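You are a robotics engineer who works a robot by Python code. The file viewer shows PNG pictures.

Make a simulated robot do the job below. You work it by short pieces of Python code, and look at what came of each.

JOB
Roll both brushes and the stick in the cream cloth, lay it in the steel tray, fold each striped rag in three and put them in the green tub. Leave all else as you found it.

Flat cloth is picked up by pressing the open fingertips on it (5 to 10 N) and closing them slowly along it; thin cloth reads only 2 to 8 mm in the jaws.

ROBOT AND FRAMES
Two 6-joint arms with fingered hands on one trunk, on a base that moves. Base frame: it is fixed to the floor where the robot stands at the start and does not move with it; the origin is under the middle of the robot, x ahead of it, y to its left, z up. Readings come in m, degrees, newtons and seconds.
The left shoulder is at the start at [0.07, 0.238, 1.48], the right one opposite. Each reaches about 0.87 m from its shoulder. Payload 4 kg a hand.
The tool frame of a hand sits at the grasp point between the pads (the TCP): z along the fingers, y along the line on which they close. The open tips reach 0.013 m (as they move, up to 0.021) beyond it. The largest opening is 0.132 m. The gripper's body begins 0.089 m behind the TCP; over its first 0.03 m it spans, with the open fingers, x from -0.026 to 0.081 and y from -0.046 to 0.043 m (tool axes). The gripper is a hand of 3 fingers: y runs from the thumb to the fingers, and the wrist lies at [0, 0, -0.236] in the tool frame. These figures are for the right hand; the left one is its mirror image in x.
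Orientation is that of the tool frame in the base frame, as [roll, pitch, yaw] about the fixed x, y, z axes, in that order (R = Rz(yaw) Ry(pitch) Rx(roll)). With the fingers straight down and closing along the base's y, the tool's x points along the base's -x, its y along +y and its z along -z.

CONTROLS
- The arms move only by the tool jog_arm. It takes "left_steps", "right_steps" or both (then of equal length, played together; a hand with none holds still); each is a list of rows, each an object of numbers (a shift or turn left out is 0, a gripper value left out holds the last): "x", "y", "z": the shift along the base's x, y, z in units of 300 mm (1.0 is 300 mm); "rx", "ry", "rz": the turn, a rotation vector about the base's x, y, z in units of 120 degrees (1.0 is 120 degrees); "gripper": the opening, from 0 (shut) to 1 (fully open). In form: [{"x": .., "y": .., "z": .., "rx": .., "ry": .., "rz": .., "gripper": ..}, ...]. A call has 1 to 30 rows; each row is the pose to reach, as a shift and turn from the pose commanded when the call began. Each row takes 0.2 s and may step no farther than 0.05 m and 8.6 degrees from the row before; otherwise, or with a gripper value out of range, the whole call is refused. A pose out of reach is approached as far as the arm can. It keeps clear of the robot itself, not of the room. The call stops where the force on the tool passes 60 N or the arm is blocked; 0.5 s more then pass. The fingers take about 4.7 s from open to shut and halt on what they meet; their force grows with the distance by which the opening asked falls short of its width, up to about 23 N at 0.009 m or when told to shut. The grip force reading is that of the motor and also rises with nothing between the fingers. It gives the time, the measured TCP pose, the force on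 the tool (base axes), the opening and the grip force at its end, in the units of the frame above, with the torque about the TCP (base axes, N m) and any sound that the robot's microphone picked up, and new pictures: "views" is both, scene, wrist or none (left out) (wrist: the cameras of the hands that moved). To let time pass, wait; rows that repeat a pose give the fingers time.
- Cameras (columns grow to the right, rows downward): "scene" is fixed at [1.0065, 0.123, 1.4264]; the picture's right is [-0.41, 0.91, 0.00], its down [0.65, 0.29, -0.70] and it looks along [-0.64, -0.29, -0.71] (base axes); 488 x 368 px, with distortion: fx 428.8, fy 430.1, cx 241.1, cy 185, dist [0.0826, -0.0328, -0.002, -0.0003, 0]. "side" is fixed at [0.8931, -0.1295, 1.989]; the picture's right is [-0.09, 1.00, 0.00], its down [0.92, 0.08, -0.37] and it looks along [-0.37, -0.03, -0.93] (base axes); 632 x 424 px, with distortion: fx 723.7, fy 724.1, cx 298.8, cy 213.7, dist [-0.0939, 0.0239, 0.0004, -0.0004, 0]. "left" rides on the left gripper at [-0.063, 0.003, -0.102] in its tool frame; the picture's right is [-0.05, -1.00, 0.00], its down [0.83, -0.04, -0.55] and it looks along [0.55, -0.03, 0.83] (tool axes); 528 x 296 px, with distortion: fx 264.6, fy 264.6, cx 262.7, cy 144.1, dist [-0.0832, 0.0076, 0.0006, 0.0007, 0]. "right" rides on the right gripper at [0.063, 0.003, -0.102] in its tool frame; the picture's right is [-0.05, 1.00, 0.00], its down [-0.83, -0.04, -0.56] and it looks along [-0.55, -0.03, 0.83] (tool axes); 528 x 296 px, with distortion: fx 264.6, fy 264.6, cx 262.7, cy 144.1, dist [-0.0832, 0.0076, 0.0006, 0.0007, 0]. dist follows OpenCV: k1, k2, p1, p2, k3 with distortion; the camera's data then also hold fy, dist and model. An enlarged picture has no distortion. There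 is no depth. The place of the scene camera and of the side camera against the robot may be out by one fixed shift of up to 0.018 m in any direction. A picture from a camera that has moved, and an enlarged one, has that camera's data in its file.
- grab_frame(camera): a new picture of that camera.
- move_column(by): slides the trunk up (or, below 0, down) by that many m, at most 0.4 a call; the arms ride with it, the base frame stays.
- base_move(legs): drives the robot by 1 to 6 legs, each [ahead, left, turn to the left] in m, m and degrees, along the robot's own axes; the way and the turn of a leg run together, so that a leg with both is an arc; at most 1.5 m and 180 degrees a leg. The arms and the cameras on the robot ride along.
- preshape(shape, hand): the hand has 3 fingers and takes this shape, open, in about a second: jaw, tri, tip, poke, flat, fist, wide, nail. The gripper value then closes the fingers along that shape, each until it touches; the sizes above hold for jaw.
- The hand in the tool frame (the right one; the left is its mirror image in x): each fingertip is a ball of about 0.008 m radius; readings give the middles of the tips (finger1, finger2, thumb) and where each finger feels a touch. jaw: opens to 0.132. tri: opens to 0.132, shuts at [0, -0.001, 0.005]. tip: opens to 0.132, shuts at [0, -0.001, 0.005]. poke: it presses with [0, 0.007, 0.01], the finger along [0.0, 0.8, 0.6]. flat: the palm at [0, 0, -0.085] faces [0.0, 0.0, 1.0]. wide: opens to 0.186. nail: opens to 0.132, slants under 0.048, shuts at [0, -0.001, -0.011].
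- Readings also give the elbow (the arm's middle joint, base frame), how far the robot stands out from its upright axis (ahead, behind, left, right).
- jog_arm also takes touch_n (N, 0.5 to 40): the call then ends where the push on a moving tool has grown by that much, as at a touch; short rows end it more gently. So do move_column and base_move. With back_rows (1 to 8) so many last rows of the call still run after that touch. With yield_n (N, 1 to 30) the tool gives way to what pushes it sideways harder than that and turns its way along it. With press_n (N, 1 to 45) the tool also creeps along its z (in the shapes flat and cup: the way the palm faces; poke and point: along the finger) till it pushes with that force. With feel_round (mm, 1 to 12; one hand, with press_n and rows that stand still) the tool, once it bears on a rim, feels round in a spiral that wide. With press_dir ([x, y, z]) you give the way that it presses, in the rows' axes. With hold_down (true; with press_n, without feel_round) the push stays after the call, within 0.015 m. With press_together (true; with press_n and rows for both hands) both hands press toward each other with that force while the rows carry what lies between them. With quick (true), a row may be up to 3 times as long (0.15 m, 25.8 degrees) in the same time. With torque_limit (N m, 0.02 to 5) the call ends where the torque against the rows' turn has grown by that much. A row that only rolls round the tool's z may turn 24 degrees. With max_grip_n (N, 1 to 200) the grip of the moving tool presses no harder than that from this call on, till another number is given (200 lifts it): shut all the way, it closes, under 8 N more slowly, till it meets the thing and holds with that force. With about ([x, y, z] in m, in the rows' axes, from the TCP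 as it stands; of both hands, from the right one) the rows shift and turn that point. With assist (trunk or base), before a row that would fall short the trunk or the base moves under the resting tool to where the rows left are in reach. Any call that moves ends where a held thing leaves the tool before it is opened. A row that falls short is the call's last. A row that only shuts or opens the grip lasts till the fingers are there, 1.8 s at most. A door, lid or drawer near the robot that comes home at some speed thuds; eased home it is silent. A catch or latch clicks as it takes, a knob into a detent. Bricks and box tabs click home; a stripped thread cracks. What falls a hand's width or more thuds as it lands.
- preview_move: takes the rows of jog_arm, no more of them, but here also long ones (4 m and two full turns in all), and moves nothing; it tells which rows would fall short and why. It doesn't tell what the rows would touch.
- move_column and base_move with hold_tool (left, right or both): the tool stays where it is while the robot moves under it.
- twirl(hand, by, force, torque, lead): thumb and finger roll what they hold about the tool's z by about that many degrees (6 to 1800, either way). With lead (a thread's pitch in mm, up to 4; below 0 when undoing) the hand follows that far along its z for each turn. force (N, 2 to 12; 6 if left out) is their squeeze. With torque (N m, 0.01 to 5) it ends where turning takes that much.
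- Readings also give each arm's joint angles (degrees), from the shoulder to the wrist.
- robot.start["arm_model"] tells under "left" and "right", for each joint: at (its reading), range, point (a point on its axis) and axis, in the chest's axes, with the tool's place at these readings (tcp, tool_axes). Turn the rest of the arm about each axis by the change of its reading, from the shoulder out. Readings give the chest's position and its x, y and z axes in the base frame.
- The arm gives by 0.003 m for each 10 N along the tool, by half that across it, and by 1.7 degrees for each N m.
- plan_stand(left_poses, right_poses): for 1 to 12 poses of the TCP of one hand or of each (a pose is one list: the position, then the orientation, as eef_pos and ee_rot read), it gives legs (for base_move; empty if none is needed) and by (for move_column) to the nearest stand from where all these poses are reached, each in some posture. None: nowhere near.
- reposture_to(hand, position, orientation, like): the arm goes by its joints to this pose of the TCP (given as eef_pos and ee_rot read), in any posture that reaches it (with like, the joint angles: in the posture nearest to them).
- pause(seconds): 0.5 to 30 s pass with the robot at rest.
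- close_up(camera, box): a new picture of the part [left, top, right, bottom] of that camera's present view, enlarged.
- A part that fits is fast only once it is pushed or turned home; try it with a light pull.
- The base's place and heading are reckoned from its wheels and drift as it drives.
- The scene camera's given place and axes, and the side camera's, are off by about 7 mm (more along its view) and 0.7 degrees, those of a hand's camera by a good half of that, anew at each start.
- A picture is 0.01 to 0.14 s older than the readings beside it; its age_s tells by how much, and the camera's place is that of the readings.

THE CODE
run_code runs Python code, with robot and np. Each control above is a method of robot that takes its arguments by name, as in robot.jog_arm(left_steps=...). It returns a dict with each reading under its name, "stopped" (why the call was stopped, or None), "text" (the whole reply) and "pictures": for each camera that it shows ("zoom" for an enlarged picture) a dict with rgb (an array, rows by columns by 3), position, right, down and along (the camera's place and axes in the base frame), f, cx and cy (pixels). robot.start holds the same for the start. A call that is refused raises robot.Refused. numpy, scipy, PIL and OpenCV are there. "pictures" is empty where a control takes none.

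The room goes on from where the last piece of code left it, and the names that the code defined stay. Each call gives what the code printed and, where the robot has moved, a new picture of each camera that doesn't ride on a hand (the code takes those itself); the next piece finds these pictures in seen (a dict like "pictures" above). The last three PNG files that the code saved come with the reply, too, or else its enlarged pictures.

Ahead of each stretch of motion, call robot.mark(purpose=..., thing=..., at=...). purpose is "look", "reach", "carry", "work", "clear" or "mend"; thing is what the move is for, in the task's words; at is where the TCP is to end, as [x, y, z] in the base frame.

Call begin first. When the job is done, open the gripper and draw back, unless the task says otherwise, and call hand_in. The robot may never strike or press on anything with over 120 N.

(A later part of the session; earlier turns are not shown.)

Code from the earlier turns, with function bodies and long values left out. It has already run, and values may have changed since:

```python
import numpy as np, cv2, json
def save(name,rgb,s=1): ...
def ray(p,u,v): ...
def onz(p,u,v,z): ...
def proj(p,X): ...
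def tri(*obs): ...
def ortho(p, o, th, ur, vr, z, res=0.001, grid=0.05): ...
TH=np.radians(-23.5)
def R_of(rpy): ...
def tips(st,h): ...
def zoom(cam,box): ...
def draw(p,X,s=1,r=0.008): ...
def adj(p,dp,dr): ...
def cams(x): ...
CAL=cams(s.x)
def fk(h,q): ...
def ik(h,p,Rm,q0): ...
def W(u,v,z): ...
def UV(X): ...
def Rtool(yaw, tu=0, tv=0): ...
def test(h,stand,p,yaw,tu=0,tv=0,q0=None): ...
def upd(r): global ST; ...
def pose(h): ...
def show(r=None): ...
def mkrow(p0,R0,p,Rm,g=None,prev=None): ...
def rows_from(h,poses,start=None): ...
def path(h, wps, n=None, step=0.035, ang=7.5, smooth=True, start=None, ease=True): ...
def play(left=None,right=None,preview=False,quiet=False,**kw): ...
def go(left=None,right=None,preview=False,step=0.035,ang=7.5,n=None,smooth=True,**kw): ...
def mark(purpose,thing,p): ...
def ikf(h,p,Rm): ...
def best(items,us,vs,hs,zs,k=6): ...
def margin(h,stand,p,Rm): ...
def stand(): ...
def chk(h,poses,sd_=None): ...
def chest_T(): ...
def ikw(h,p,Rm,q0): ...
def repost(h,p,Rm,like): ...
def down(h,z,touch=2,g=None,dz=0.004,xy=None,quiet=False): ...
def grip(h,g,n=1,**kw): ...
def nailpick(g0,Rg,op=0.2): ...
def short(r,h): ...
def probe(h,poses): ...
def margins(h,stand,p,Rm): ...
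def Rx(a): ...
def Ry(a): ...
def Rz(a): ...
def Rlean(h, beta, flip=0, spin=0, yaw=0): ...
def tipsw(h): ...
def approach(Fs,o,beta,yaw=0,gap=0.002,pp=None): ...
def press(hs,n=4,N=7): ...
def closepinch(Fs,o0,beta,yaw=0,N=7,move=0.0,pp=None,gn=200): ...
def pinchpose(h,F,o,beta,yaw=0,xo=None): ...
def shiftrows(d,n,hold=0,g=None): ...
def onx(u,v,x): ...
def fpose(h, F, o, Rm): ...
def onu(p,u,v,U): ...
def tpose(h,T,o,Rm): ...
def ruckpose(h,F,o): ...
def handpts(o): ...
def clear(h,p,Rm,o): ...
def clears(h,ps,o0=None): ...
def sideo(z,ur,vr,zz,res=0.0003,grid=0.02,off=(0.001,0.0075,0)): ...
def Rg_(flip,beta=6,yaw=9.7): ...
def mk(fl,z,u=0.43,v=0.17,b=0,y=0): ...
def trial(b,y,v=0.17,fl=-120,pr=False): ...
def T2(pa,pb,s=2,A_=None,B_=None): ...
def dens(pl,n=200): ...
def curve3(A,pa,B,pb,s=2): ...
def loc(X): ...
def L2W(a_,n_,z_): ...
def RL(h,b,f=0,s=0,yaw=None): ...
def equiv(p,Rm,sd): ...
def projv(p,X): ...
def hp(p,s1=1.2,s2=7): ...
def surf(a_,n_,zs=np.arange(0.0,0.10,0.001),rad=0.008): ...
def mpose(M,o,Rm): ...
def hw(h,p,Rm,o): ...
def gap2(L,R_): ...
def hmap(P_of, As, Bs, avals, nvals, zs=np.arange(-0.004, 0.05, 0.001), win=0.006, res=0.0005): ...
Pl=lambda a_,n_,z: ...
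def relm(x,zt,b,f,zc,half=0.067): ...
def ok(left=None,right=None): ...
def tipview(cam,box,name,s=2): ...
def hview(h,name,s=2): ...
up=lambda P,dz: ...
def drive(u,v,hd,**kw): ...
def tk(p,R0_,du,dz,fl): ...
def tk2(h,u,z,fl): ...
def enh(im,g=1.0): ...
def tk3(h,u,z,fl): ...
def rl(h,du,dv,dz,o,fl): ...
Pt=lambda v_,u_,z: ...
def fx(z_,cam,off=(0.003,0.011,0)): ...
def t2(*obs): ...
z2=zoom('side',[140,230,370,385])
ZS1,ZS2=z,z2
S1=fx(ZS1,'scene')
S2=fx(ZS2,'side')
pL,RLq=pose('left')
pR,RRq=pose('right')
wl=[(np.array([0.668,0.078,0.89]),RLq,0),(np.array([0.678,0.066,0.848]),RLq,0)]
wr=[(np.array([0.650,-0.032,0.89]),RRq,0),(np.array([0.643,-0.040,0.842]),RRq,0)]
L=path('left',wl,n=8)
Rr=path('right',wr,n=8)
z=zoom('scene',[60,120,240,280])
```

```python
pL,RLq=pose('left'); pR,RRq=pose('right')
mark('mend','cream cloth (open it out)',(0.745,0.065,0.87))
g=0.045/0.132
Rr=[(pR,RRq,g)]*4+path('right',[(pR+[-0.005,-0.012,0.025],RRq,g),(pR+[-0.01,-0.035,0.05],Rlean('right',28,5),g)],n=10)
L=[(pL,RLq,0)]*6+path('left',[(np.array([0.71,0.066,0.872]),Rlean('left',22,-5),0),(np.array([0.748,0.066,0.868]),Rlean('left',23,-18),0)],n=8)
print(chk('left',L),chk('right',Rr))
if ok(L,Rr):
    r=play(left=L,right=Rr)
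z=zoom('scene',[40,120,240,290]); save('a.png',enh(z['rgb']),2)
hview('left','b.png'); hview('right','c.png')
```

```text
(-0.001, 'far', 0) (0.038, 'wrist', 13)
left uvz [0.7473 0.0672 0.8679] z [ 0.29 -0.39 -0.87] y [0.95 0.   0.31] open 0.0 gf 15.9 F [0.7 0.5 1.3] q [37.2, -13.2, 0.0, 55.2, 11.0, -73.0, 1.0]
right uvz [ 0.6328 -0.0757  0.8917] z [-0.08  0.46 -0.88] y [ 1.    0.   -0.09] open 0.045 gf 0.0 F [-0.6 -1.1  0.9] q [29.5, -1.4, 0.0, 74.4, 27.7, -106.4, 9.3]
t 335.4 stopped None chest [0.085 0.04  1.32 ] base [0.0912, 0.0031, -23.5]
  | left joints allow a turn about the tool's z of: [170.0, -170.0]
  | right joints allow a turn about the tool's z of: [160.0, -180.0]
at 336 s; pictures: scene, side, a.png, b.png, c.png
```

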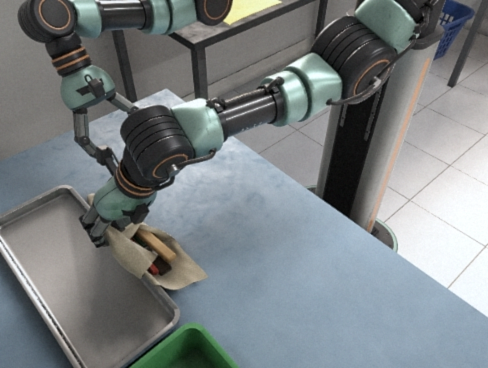

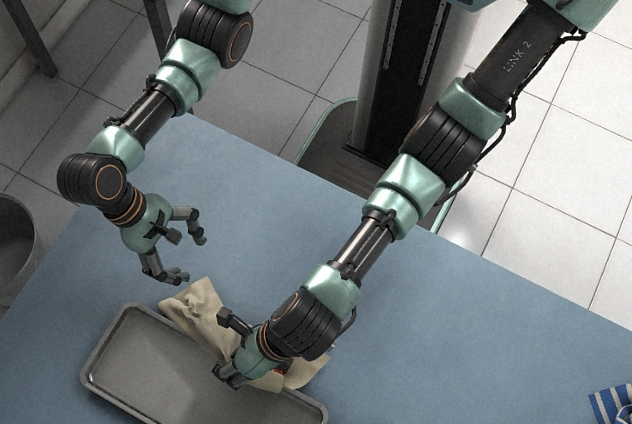

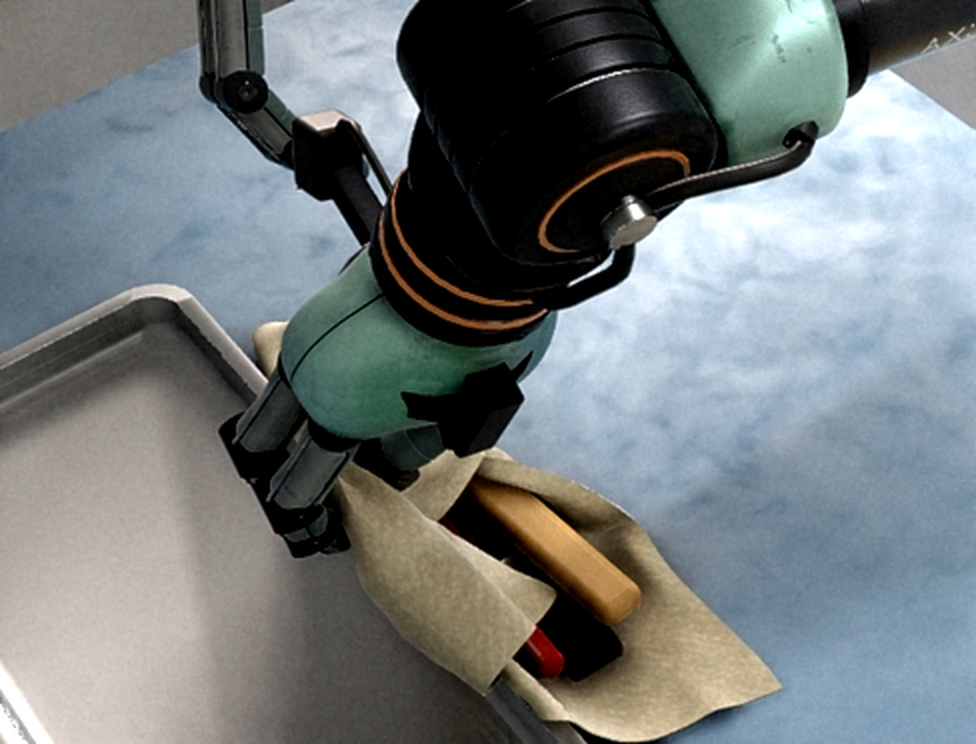

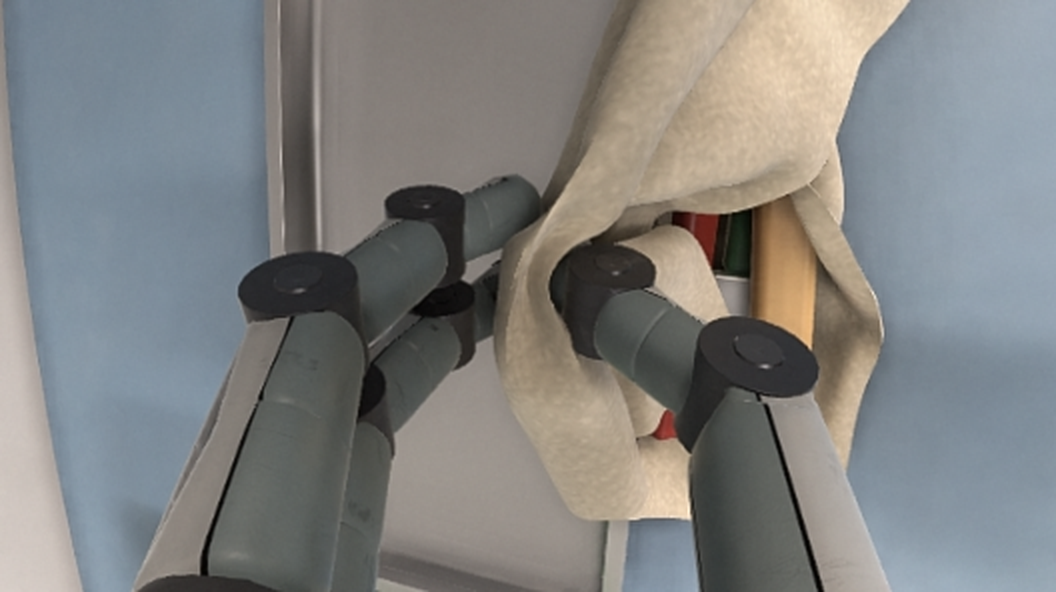

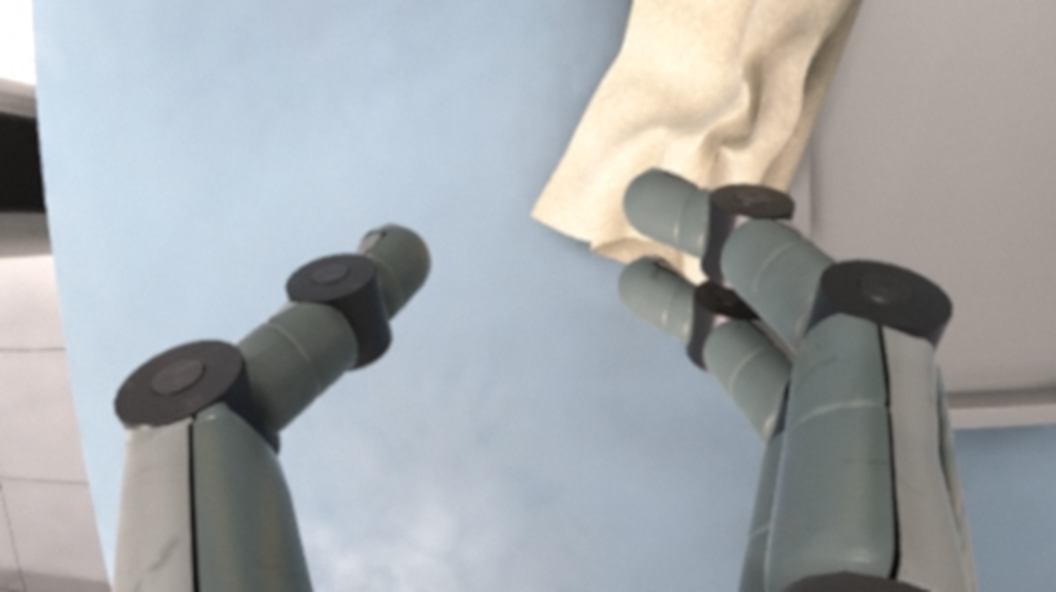

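```python
ZS2=zoom('side',[140,260,350,400]); save('a.png',enh(ZS2['rgb']),2)
ZS1=zoom('scene',[80,190,220,300]); save('b.png',enh(ZS1['rgb']),2)
ZR=zoom('right',[240,0,440,150]); save('c.png',ZR['rgb'],2)
```

```text
at 336 s; pictures: a.png, b.png, c.png
```

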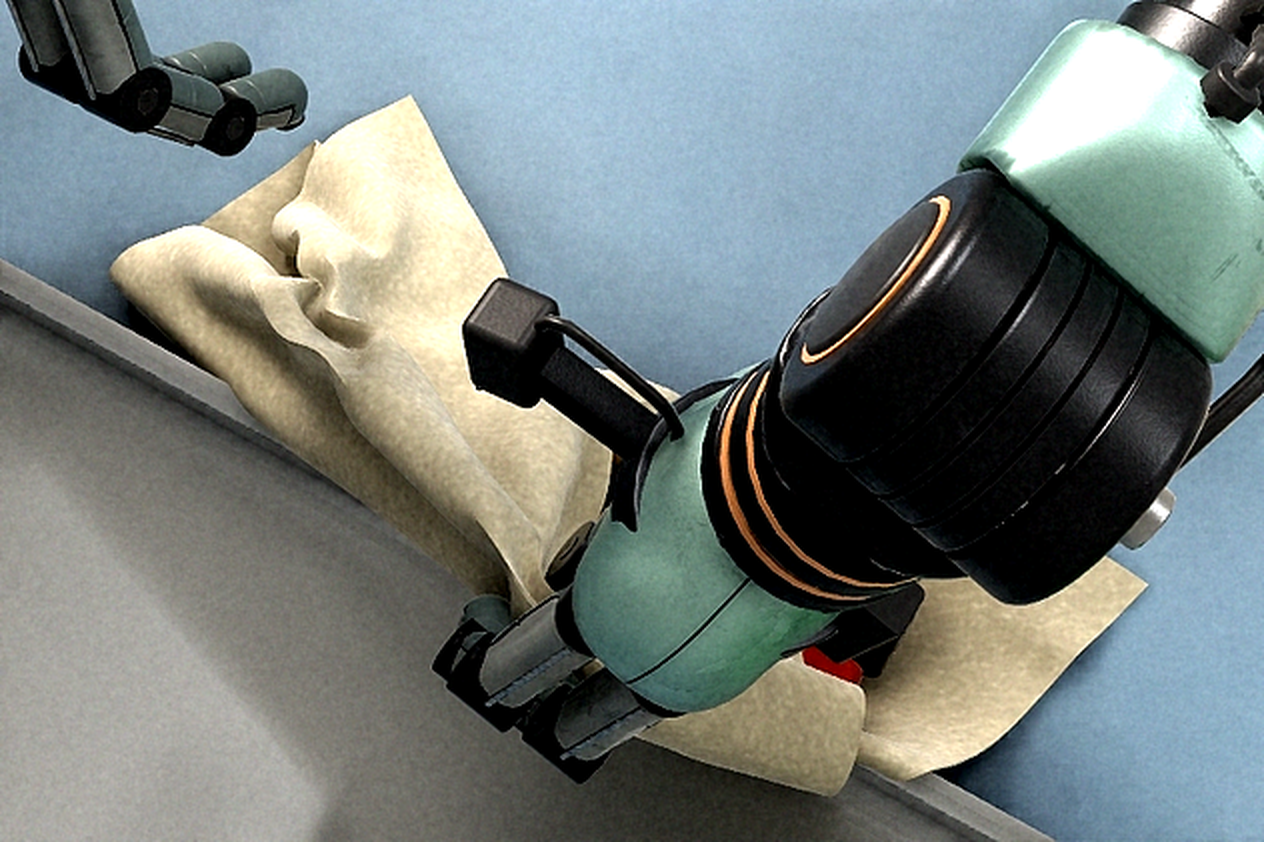

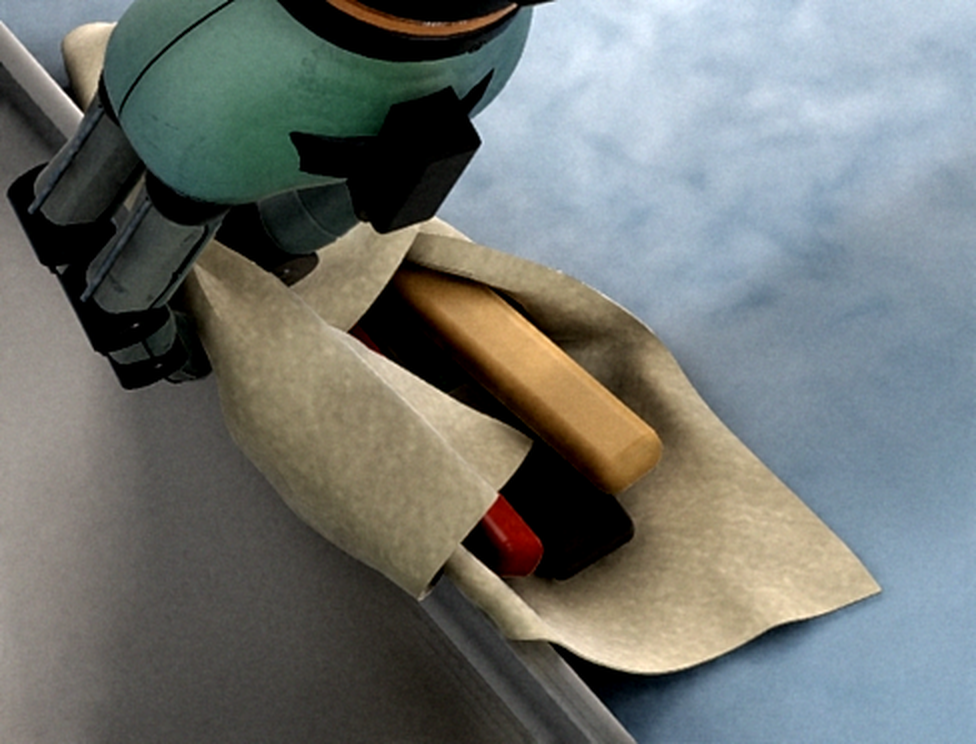

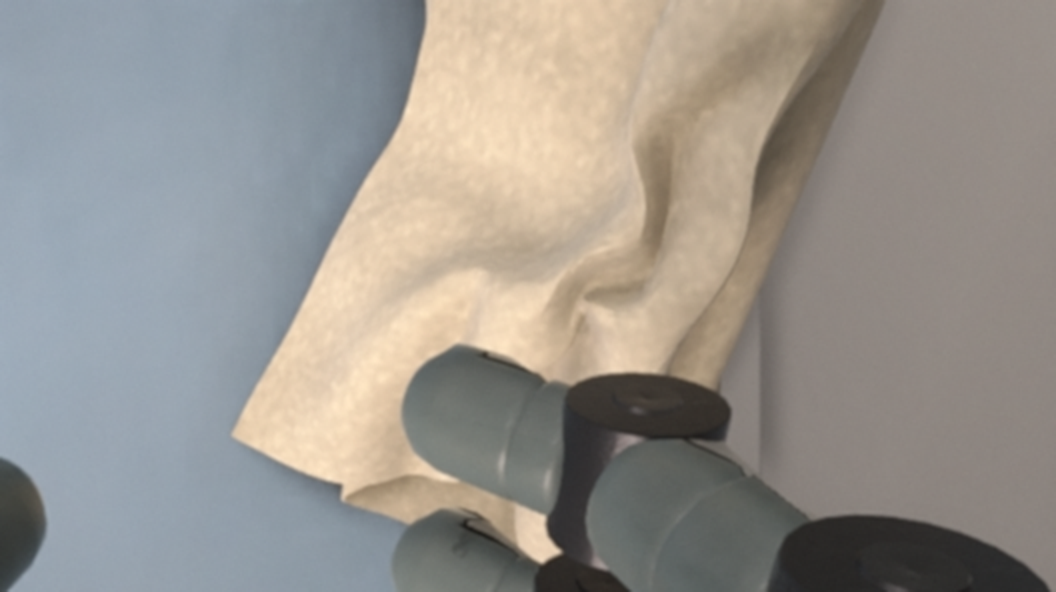

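```python
S1=fx(ZS1,'scene'); S2=fx(ZS2,'side')
print('tail R corner',t2((S2,411,96),(ZR,233,436)))
print('N right',t2((S2,317,141),(ZR,343,498)))
print('flap L corner',t2((S2,1148,584),(S1,881,591)))
print('red tip',t2((S2,858,675),(S1,535,562)))
print('bristle far corner',t2((S2,875,680),(S1,565,578)))
print('bristle near corner',t2((S2,922,590),(S1,633,530)))
print('ridge L end',t2((S2,835,795),(S1,422,598)))
ZL=adj(robot.grab_frame(camera='left')['pictures']['left'],*CAL['left'])
print('vault',t2((ZL,884,330),(S1,640,322)))
print('stick L end',UV(onz(S1,640/2,455/2,0.795)).round(3))
print('tail edge mid',t2((ZL,835,140),(S1,425,228)))
print('far R fold',[UV(onz(S2,112/2,270/2,zz)).round(3) for zz in (0.79,0.82)])
im=ortho(S2,[0,0],TH,(0.55,0.80),(-0.12,0.24),0.795,res=0.0004,grid=0.02); save('a.png',im,1)
```

```text
tail R corner (array([ 0.6234, -0.0603,  0.7819]), array([0.0001, 0.0001]))
N right (array([ 0.6485, -0.0757,  0.7863]), array([0.0004, 0.0004]))
flap L corner (array([0.6471, 0.1929, 0.7801]), array([0.0006, 0.0006]))
red tip (array([0.7097, 0.1353, 0.7926]), array([0.001, 0.001]))
bristle far corner (array([0.7064, 0.1397, 0.7858]), array([0.0003, 0.0003]))
bristle near corner (array([0.6812, 0.1381, 0.7827]), array([0.0029, 0.0029]))
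ridge L end (array([0.7446, 0.1488, 0.8288]), array([0.0008, 0.0008]))
vault (array([0.6442, 0.0883, 0.7885]), array([0.0016, 0.0016]))
stick L end [0.673 0.128 0.795]
tail edge mid (array([0.6707, 0.0279, 0.7958]), array([0.0025, 0.0025]))
far R fold [array([ 0.71 , -0.106,  0.79 ]), array([ 0.714, -0.097,  0.82 ])]
at 336 s; pictures: a.png
```

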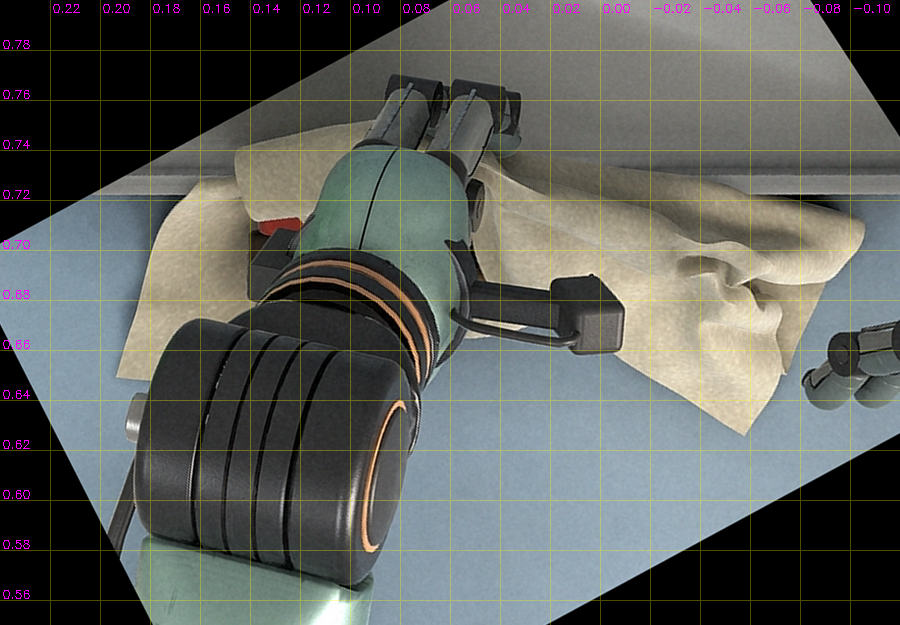

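```python
show()
pL,RLq=pose('left')
mark('mend','cream cloth (open it out)',(0.735,0.125,0.89))
g=0.04/0.132
p1=np.array([0.762,0.067,0.853])
L=path('left',[(p1,RLq,0)],n=3)+[(p1,RLq,g)]*4+path('left',[(p1+[0,0.008,0.022],RLq,g),(np.array([0.725,0.135,0.895]),Rlean('left',28,-15),g)],n=8,start=(p1,RLq))
print(chk('left',L))
if ok(L,None):
    r=play(left=L)
ZS1=zoom('scene',[60,190,220,310]); save('a.png',enh(ZS1['rgb']),2)
ZL=hview('left','b.png'); ZS2=zoom('side',[140,260,350,400]); save('c.png',enh(ZS2['rgb']),2)
```

```text
left uvz [0.7473 0.0672 0.8679] z [ 0.29 -0.39 -0.87] y [0.95 0.   0.31] open 0.0 gf 15.9 F [0.7 0.5 1.3] q [37.2, -13.2, 0.0, 55.2, 11.0, -73.0, 1.0]
right uvz [ 0.6328 -0.0757  0.8917] z [-0.08  0.46 -0.88] y [ 1.    0.   -0.09] open 0.045 gf 0.0 F [-0.6 -1.1  0.9] q [29.5, -1.4, 0.0, 74.4, 27.7, -106.4, 9.3]
t 335.4 stopped None chest [0.085 0.04  1.32 ] base [0.0912, 0.0031, -23.5]
(0.015, 'abd', 0)
left uvz [0.7248 0.1347 0.8957] z [ 0.22 -0.47 -0.86] y [ 0.97 -0.    0.25] open 0.0397 gf 0.0 F [1.3 0.5 1.9] q [34.1, -4.1, 0.0, 66.3, 24.2, -85.6, -0.9]
right uvz [ 0.6331 -0.0753  0.8918] z [-0.08  0.46 -0.88] y [ 1.    0.   -0.09] open 0.045 gf 0.0 F [-0.8 -0.8  1.1] q [29.6, -1.5, 0.0, 74.2, 27.6, -106.3, 9.3]
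t 339.7 stopped None chest [0.085 0.04  1.32 ] base [0.0912, 0.0031, -23.5]
  | left joints allow a turn about the tool's z of: [170.0, -170.0]
at 340 s; pictures: scene, side, a.png, b.png, c.png
```

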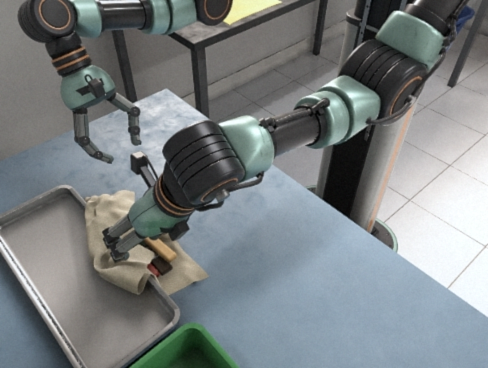

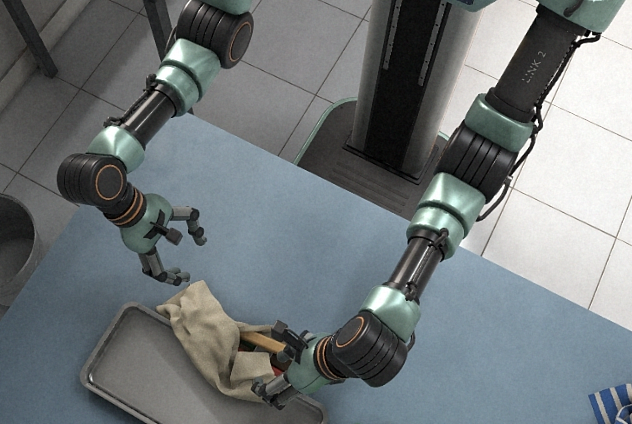

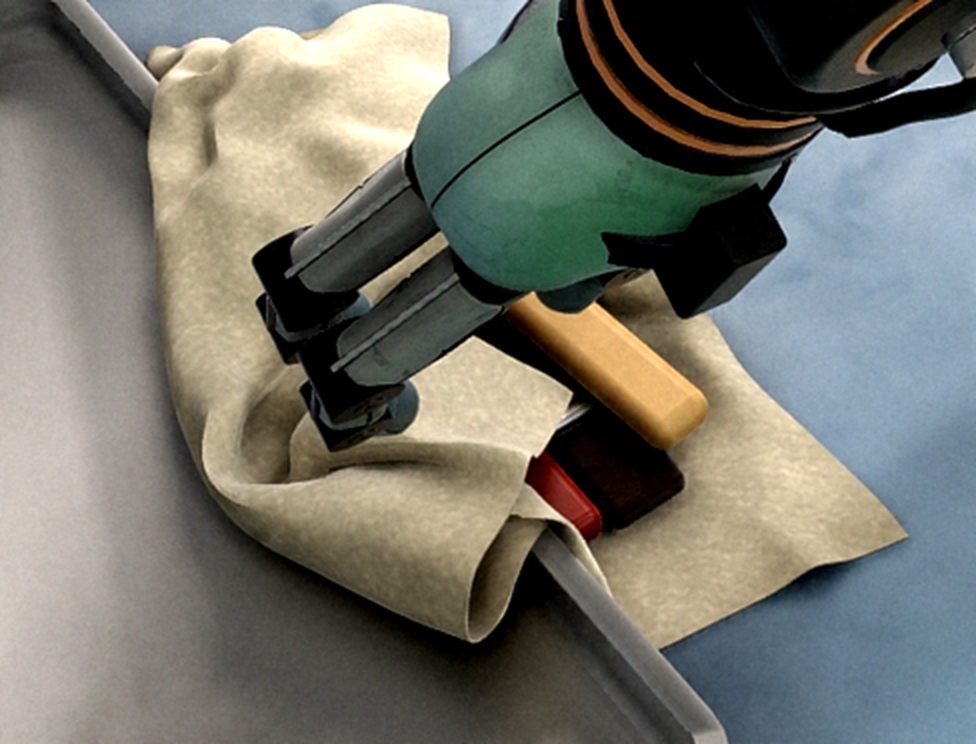

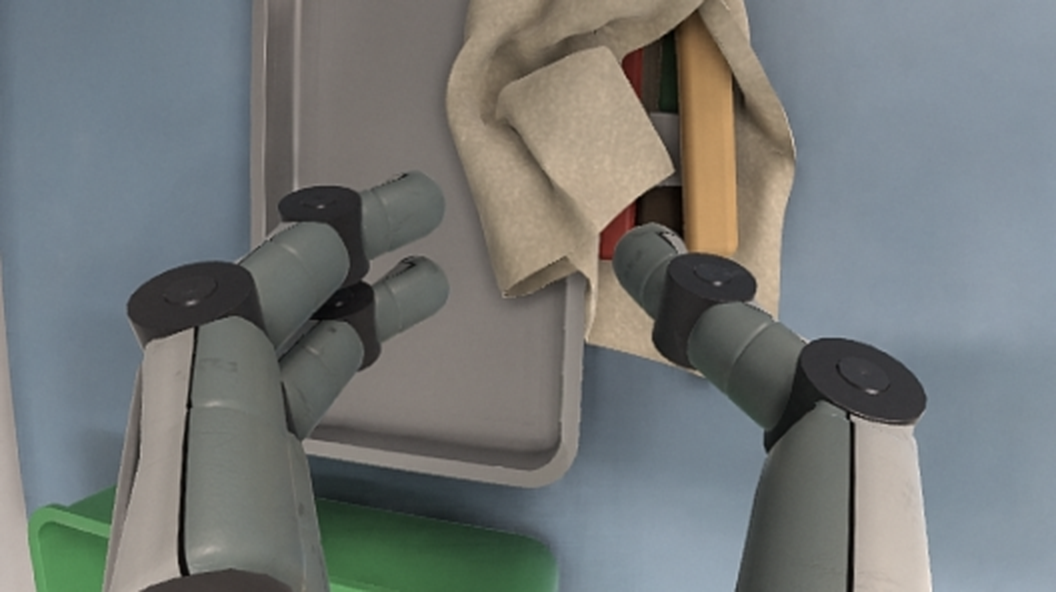

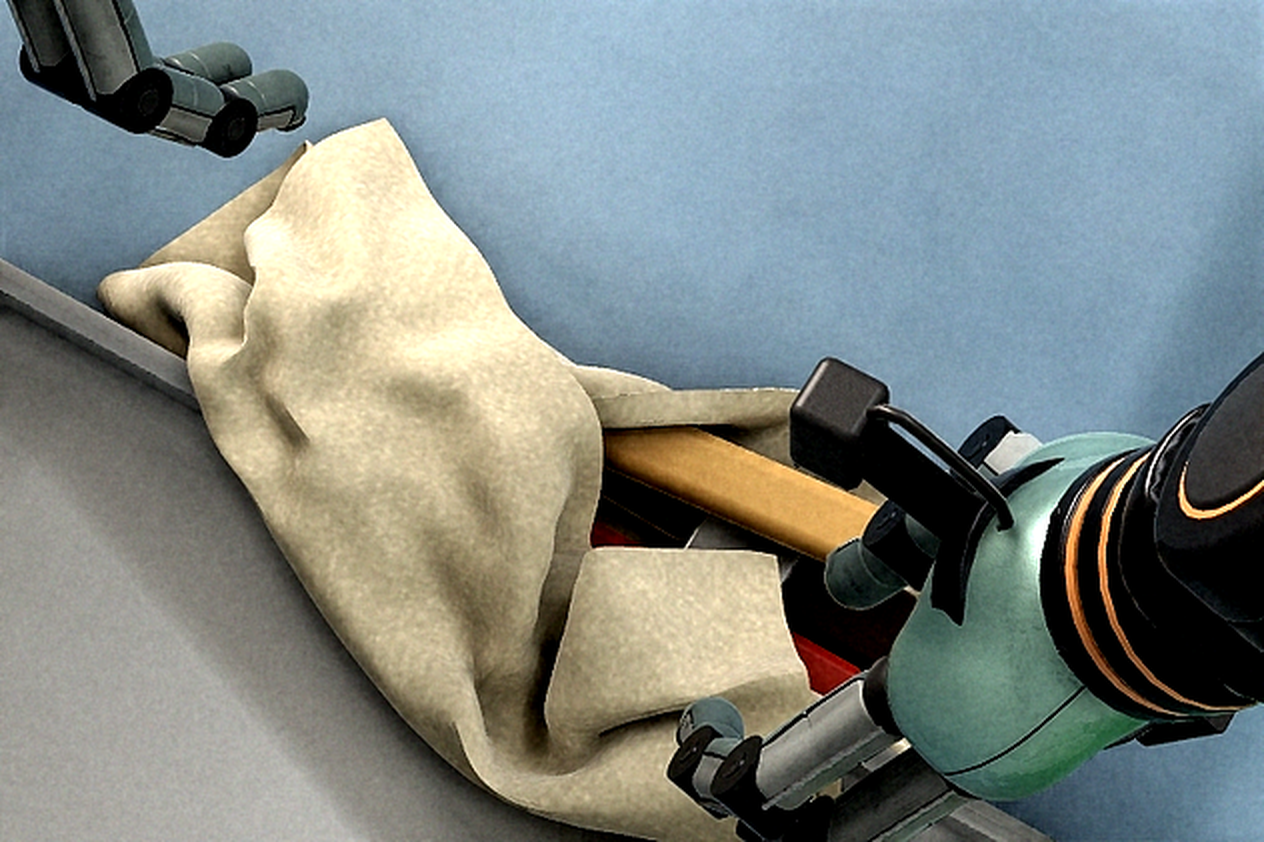

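```python
S1=fx(ZS1,'scene'); S2=fx(ZS2,'side'); ZLa=adj(ZL,*CAL['left'])
print('corner',t2((ZLa,675,172),(S2,778,553),(S1,573,393)))
print('pleat end',t2((ZLa,605,45),(S2,592,547)))
print('apex',t2((ZLa,500,105),(S2,548,722)))
print('left edge pt',t2((ZLa,597,232),(S1,530,457)))
print('loop end',t2((ZLa,505,297),(S1,475,641)))
print('stick end',t2((ZLa,713,257),(S1,690,425)))
print('red end',t2((ZLa,607,259),(S1,592,530)))
print('flap corner',UV(onz(S1,907/2,538/2,0.781)).round(3))
print('tail R', UV(onz(S2,386/2,119/2,0.783)).round(3))
im=ortho(S2,[0,0],TH,(0.58,0.82),(-0.12,0.24),0.805,res=0.0004,grid=0.02); save('a.png',im,1)
z=zoom('left',[200,0,400,170]); save('b.png',enh(z['rgb']),2)
```

```text
corner (array([0.6896, 0.0991, 0.7923]), array([0.0022, 0.0009, 0.002 ]))
pleat end (array([0.716 , 0.0575, 0.8168]), array([0.0006, 0.0006]))
apex (array([0.7607, 0.0698, 0.7929]), array([0.0025, 0.0025]))
left edge pt (array([0.7168, 0.124 , 0.8142]), array([0.0018, 0.0018]))
loop end (array([0.7554, 0.1526, 0.7989]), array([0.0019, 0.0019]))
stick end (array([0.6724, 0.1318, 0.7952]), array([0.0017, 0.0017]))
red end (array([0.7124, 0.1359, 0.7868]), array([0.0006, 0.0006]))
flap corner [0.647 0.193 0.781]
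tail R [ 0.633 -0.063  0.783]
at 340 s; pictures: a.png, b.png
```

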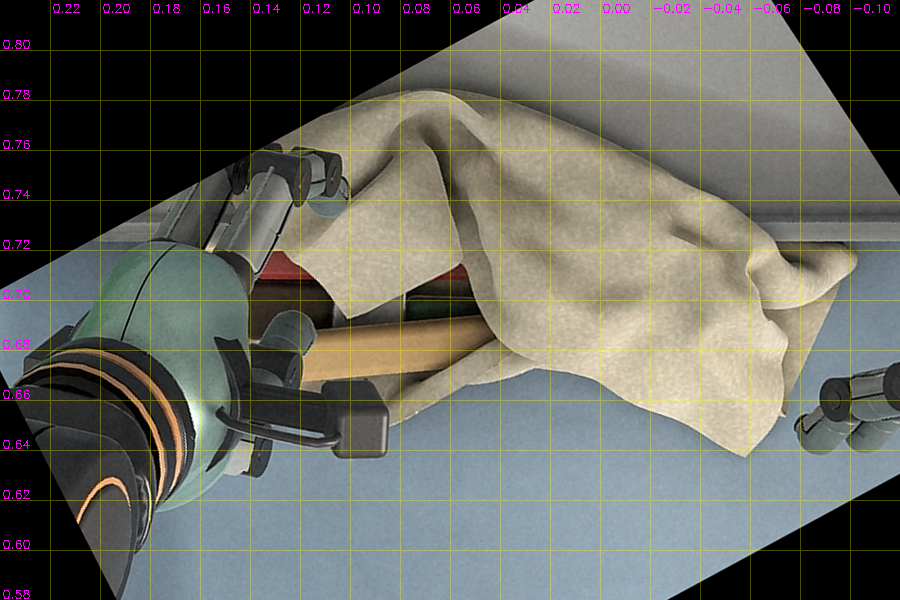

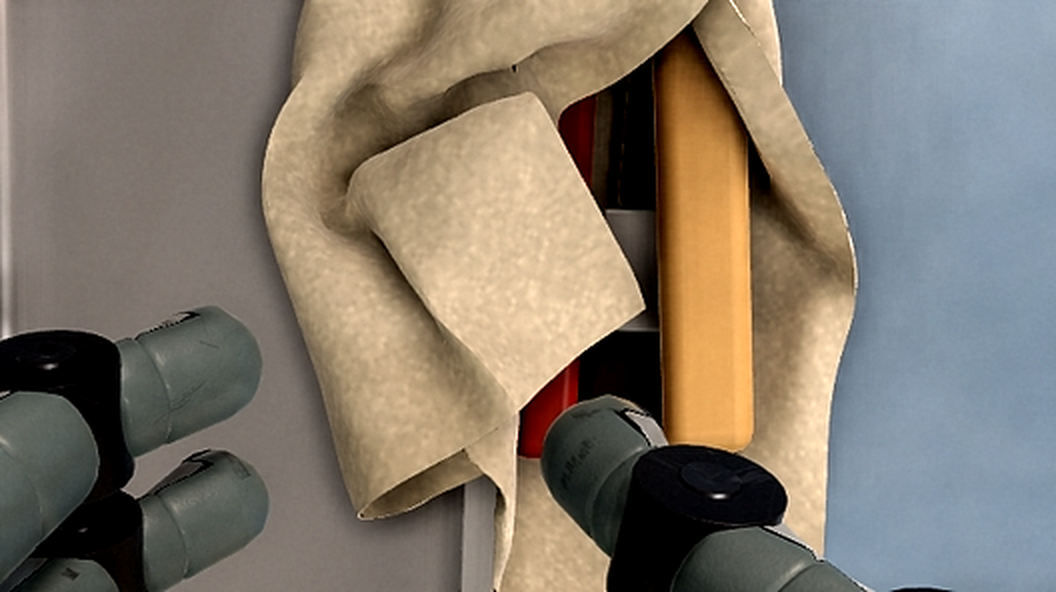

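```python
def lowpts(h,p,Rm,o):
    H=handpts(o); X=np.array(p)+H[:,:3]@Rm.T; return X,H[:,3]
def hclear(h,p,Rm,o,hf):
    X,r_=lowpts(h,p,Rm,o); best_=1
    for du,dv in [(0,0)]+[(0.7*np.cos(a),0.7*np.sin(a)) for a in np.arange(8)*np.pi/4]:
        d=X[:,2]-r_*np.sqrt(1-du*du-dv*dv)-hf(X[:,0]+du*r_,X[:,1]+dv*r_); best_=min(best_,d.min())
    return best_
def hf(u,v):
    z=np.full_like(u,0.781)
    z=np.where((u>0.683)&(u<0.722)&(v<0.14),0.792,z)
    z=np.where((abs(u-(0.672+(0.13-v)*0.13))<0.009)&(v<0.132),0.797,z)
    z=np.where((u>0.723)&(u<0.735),0.807,z); return z
for fl in (-15,-25,-35):
  for b in (23,30):
    Rm=Rlean('left',b,fl)
    seq=[((0.688,0.073,0.807),0.034),((0.698,0.073,0.805),0.03),((0.705,0.073,0.808),0.018),((0.706,0.073,0.815),0.0)]
    print(fl,b,[round(hclear('left',tpose('left',T,o,Rm),Rm,o,hf)*1000,1) for T,o in seq],chk('left',[(tpose('left',T,o,Rm),Rm) for T,o in seq]))
print(tipsw('left'))
```

```text
-15 23 [np.float64(-0.8), np.float64(2.2), np.float64(-2.1), np.float64(-2.5)] (0.008, 'abd', 0)
-15 30 [np.float64(-0.8), np.float64(2.2), np.float64(-3.4), np.float64(-3.7)] (0.022, 'far', 2)
-25 23 [np.float64(-0.8), np.float64(2.2), np.float64(3.9), np.float64(0.6)] (-0.018, 'abd', 0)
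-25 30 [np.float64(-0.8), np.float64(2.2), np.float64(2.8), np.float64(-0.5)] (0.007, 'abd', 0)
-35 23 [np.float64(-0.8), np.float64(2.2), np.float64(5.2), np.float64(3.7)] (-0.039, 'abd', 0)
-35 30 [np.float64(-0.8), np.float64(2.2), np.float64(5.2), np.float64(2.6)] (-0.013, 'abd', 0)
[[0.75155783 0.12180342 0.90311192]
 [0.75448307 0.14257665 0.89296276]
 [0.69733277 0.13301968 0.88531308]]
at 340 s; pictures: none, as the robot has not moved
```

```python
Rm=Rlean('left',33,-28); o=0.036
mark('mend','cream cloth (take its left corner)',(0.712,0.075,0.815))
p0=tpose('left',(0.692,0.073,0.807),o,Rm)
L=path('left',[(p0+[0,0.012,0.03],Rm,o/0.132),(p0,Rm,o/0.132)],n=7)
seq=[((0.697,0.073,0.805),0.036),((0.702,0.073,0.8045),0.036)]
L+=[(tpose('left',T,oo,Rm),Rm,oo/0.132) for T,oo in seq]
seq=[((0.705,0.073,0.805),0.033),((0.707,0.073,0.806),0.028),((0.708,0.073,0.807),0.022),((0.708,0.073,0.809),0.017),((0.708,0.073,0.811),0.011),((0.707,0.073,0.814),0.006),((0.707,0.073,0.816),0.001)]
L+=[(tpose('left',T,oo,Rm),Rm,0.0) for T,oo in seq]
L+=[L[-1]]*2
pe=L[-1][0]
L+=[(pe+[0.002,0.002,0.008],Rm,0),(pe+[0.005,0.005,0.02],Rm,0),(pe+[0.008,0.008,0.03],Rm,0)]
print(chk('left',L),len(L))
if ok(L,None):
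    r=play(left=L,max_grip_n=16)
ZS1=zoom('scene',[60,190,220,310]); save('a.png',enh(ZS1['rgb']),2)
ZL=hview('left','b.png')
```

```text
(0.015, 'abd', 15) 21
left uvz [0.7218 0.0837 0.8532] z [ 0.4  -0.54 -0.74] y [0.88 0.   0.47] open 0.0 gf 16.2 F [1.8 0.6 2.1] q [24.6, -8.3, 0.0, 68.0, 27.1, -67.0, -11.9]
right uvz [ 0.6331 -0.0753  0.8918] z [-0.08  0.46 -0.88] y [ 1.    0.   -0.09] open 0.045 gf 0.1 F [-0.8 -0.9  1. ] q [29.6, -1.5, 0.0, 74.2, 27.6, -106.3, 9.3]
t 344.2 stopped None chest [0.084 0.04  1.32 ] base [0.0912, 0.0031, -23.5]
  | left joints allow a turn about the tool's z of: [160.0, -180.0]
at 344 s; pictures: scene, side, a.png, b.png
```

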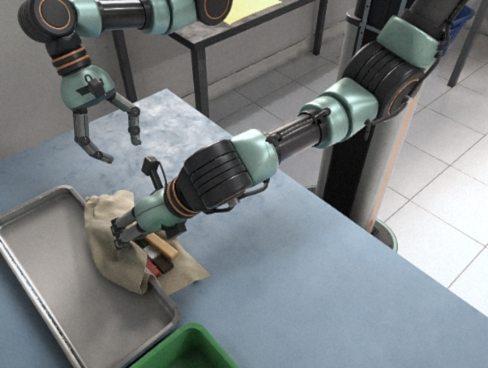

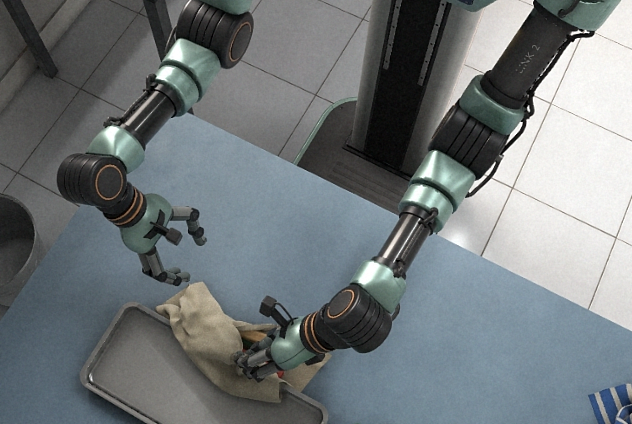

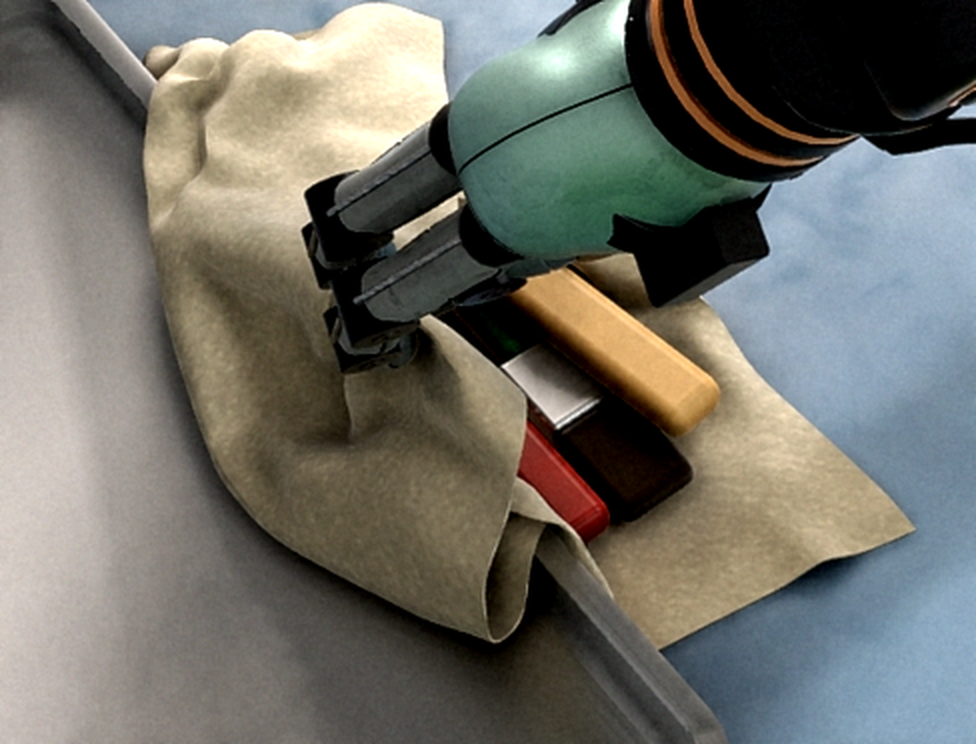

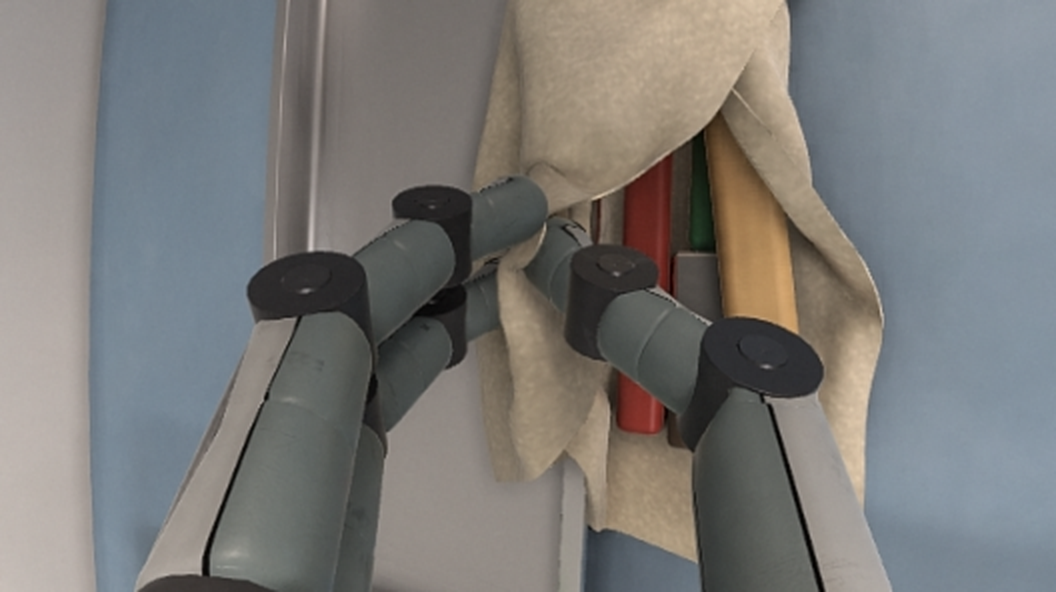

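```python
pL,RLq=pose('left')
mark('mend','cream cloth (open it out)',(0.765,0.135,0.955))
L=path('left',[(np.array([0.745,0.11,0.91]),RLq,0),(np.array([0.765,0.135,0.955]),Rlean('left',33,-30),0)],n=8)
print(chk('left',L),len(L))
if ok(L,None):
    r=play(left=L)
ZS1=zoom('scene',[40,170,220,310]); save('a.png',enh(ZS1['rgb']),2)
ZR=hview('right','b.png'); ZS2=zoom('side',[140,260,350,400]); save('c.png',enh(ZS2['rgb']),2)
```

```text
(0.026, 'abd', 0) 8
left uvz [0.7656 0.1345 0.9555] z [ 0.42 -0.55 -0.73] y [ 0.86 -0.    0.5 ] open 0.0 gf 16.1 F [1.9 0.5 2. ] q [33.6, -2.1, 0.0, 72.7, 31.9, -78.1, -7.7]
right uvz [ 0.6331 -0.0751  0.8918] z [-0.08  0.46 -0.88] y [ 1.    0.   -0.09] open 0.045 gf 0.0 F [-0.8 -1.   0.9] q [29.6, -1.5, 0.0, 74.3, 27.6, -106.3, 9.3]
t 346.3 stopped None chest [0.085 0.04  1.32 ] base [0.0912, 0.0031, -23.5]
  | left joints allow a turn about the tool's z of: [160.0, -180.0]
at 347 s; pictures: scene, side, a.png, b.png, c.png
```

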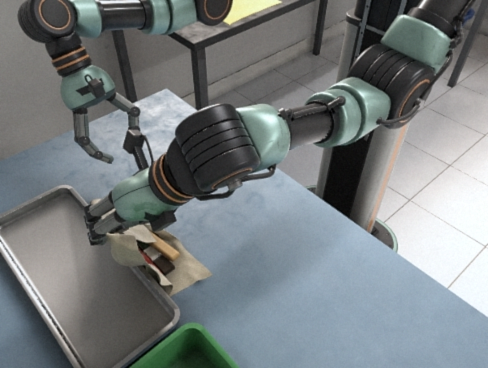

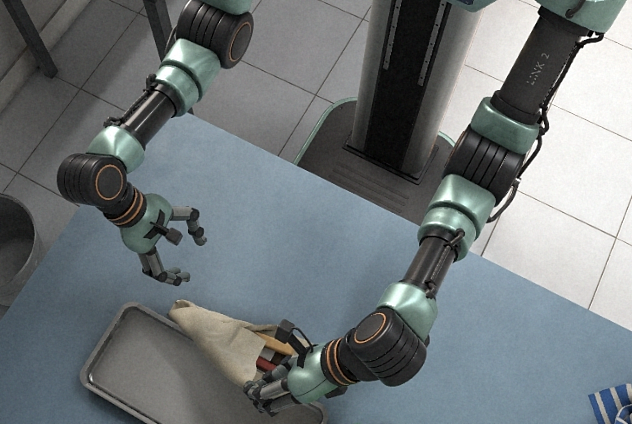

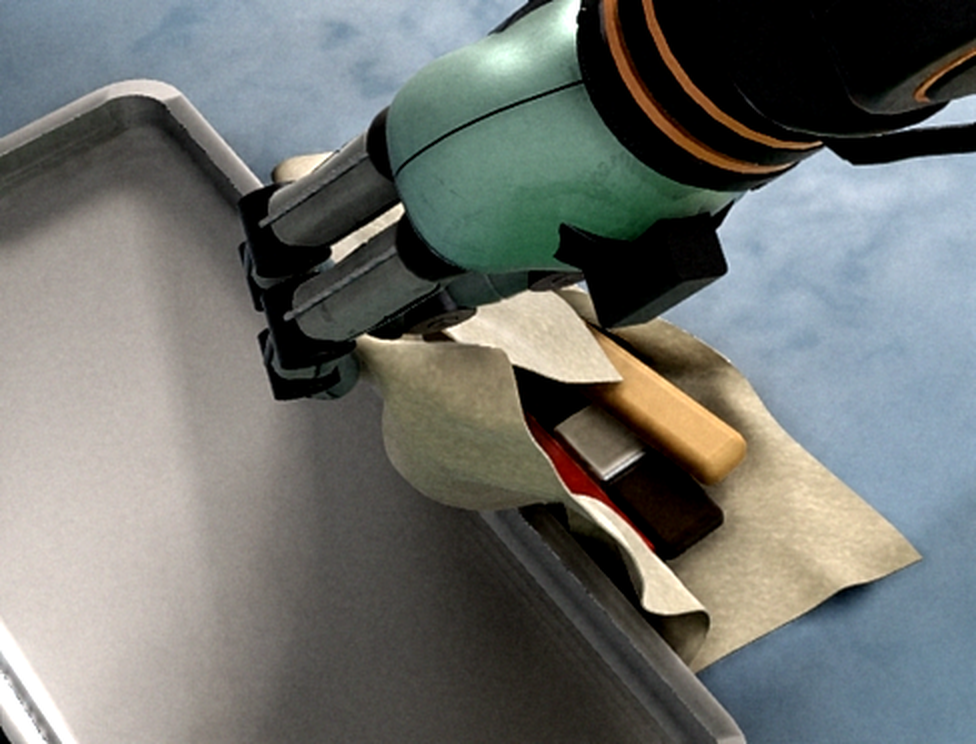

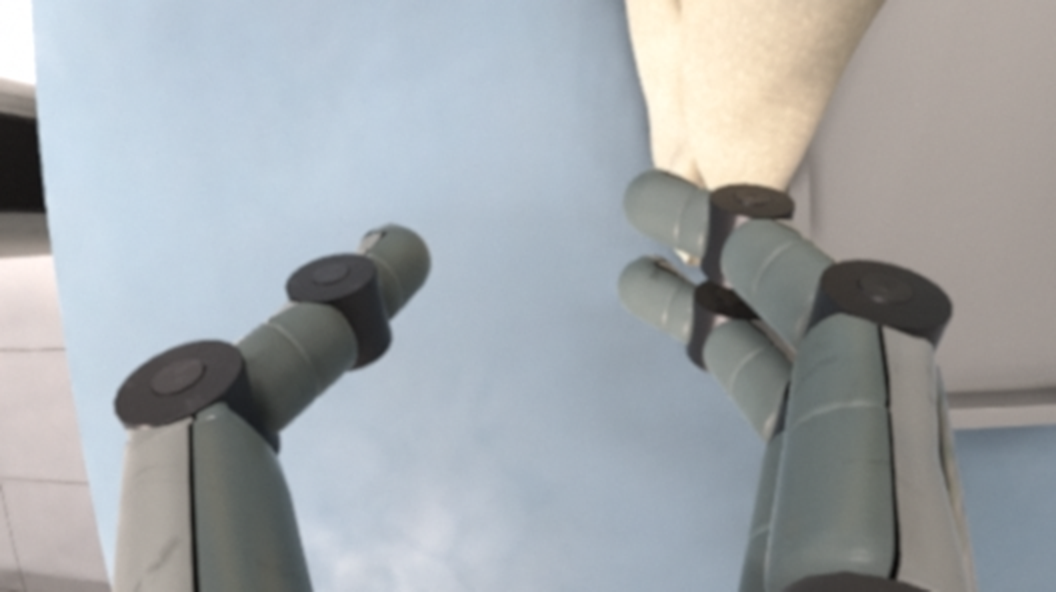

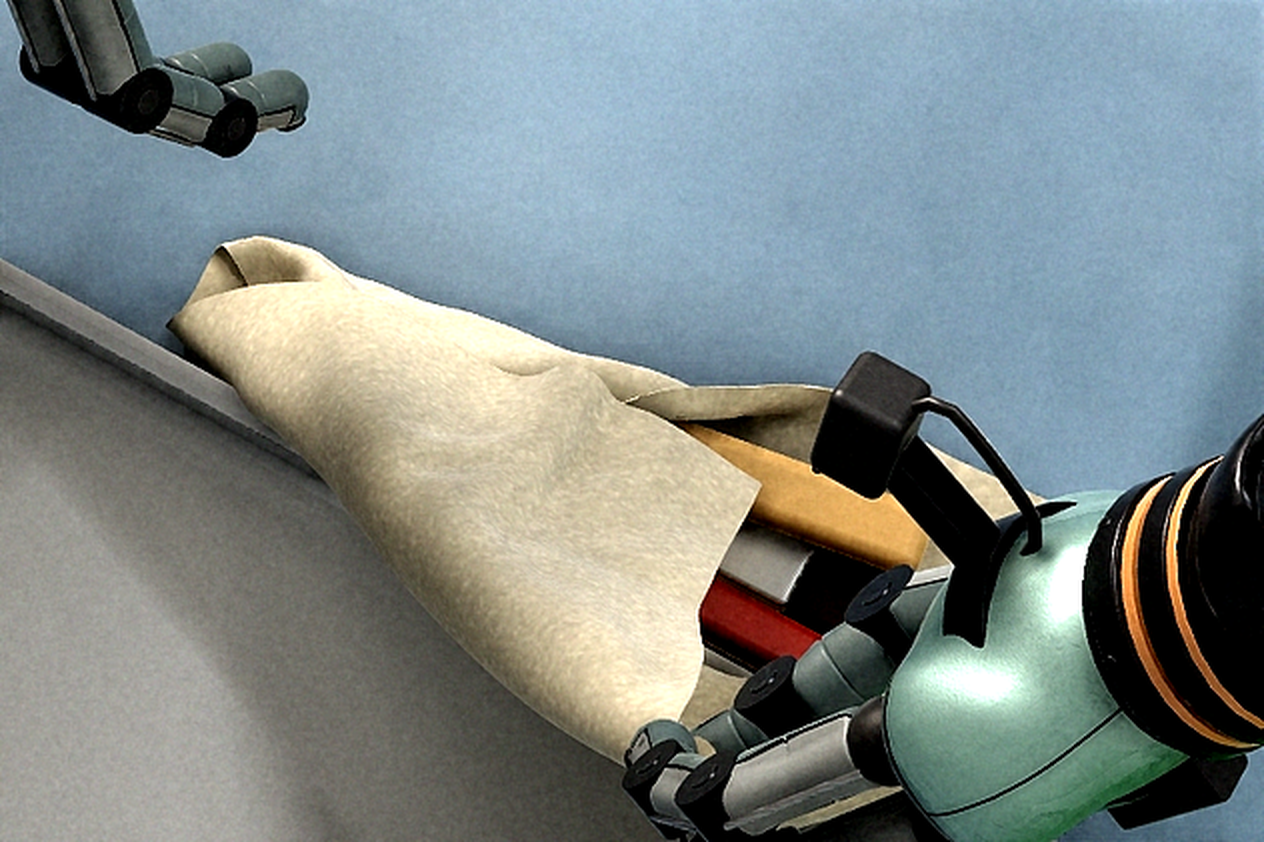

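```python
S1=fx(ZS1,'scene'); S2=fx(ZS2,'side')
print('R corner',t2((S2,760,486),(S1,622,380)))
ZL=hview('left','a.png')
z=zoom('left',[200,0,440,200]); save('b.png',enh(z['rgb']),2)
z=zoom('scene',[100,200,190,280]); save('c.png',enh(z['rgb']),2)
```

```text
R corner (array([0.6785, 0.0882, 0.8059]), array([0.0002, 0.0002]))
at 347 s; pictures: a.png, b.png, c.png
```

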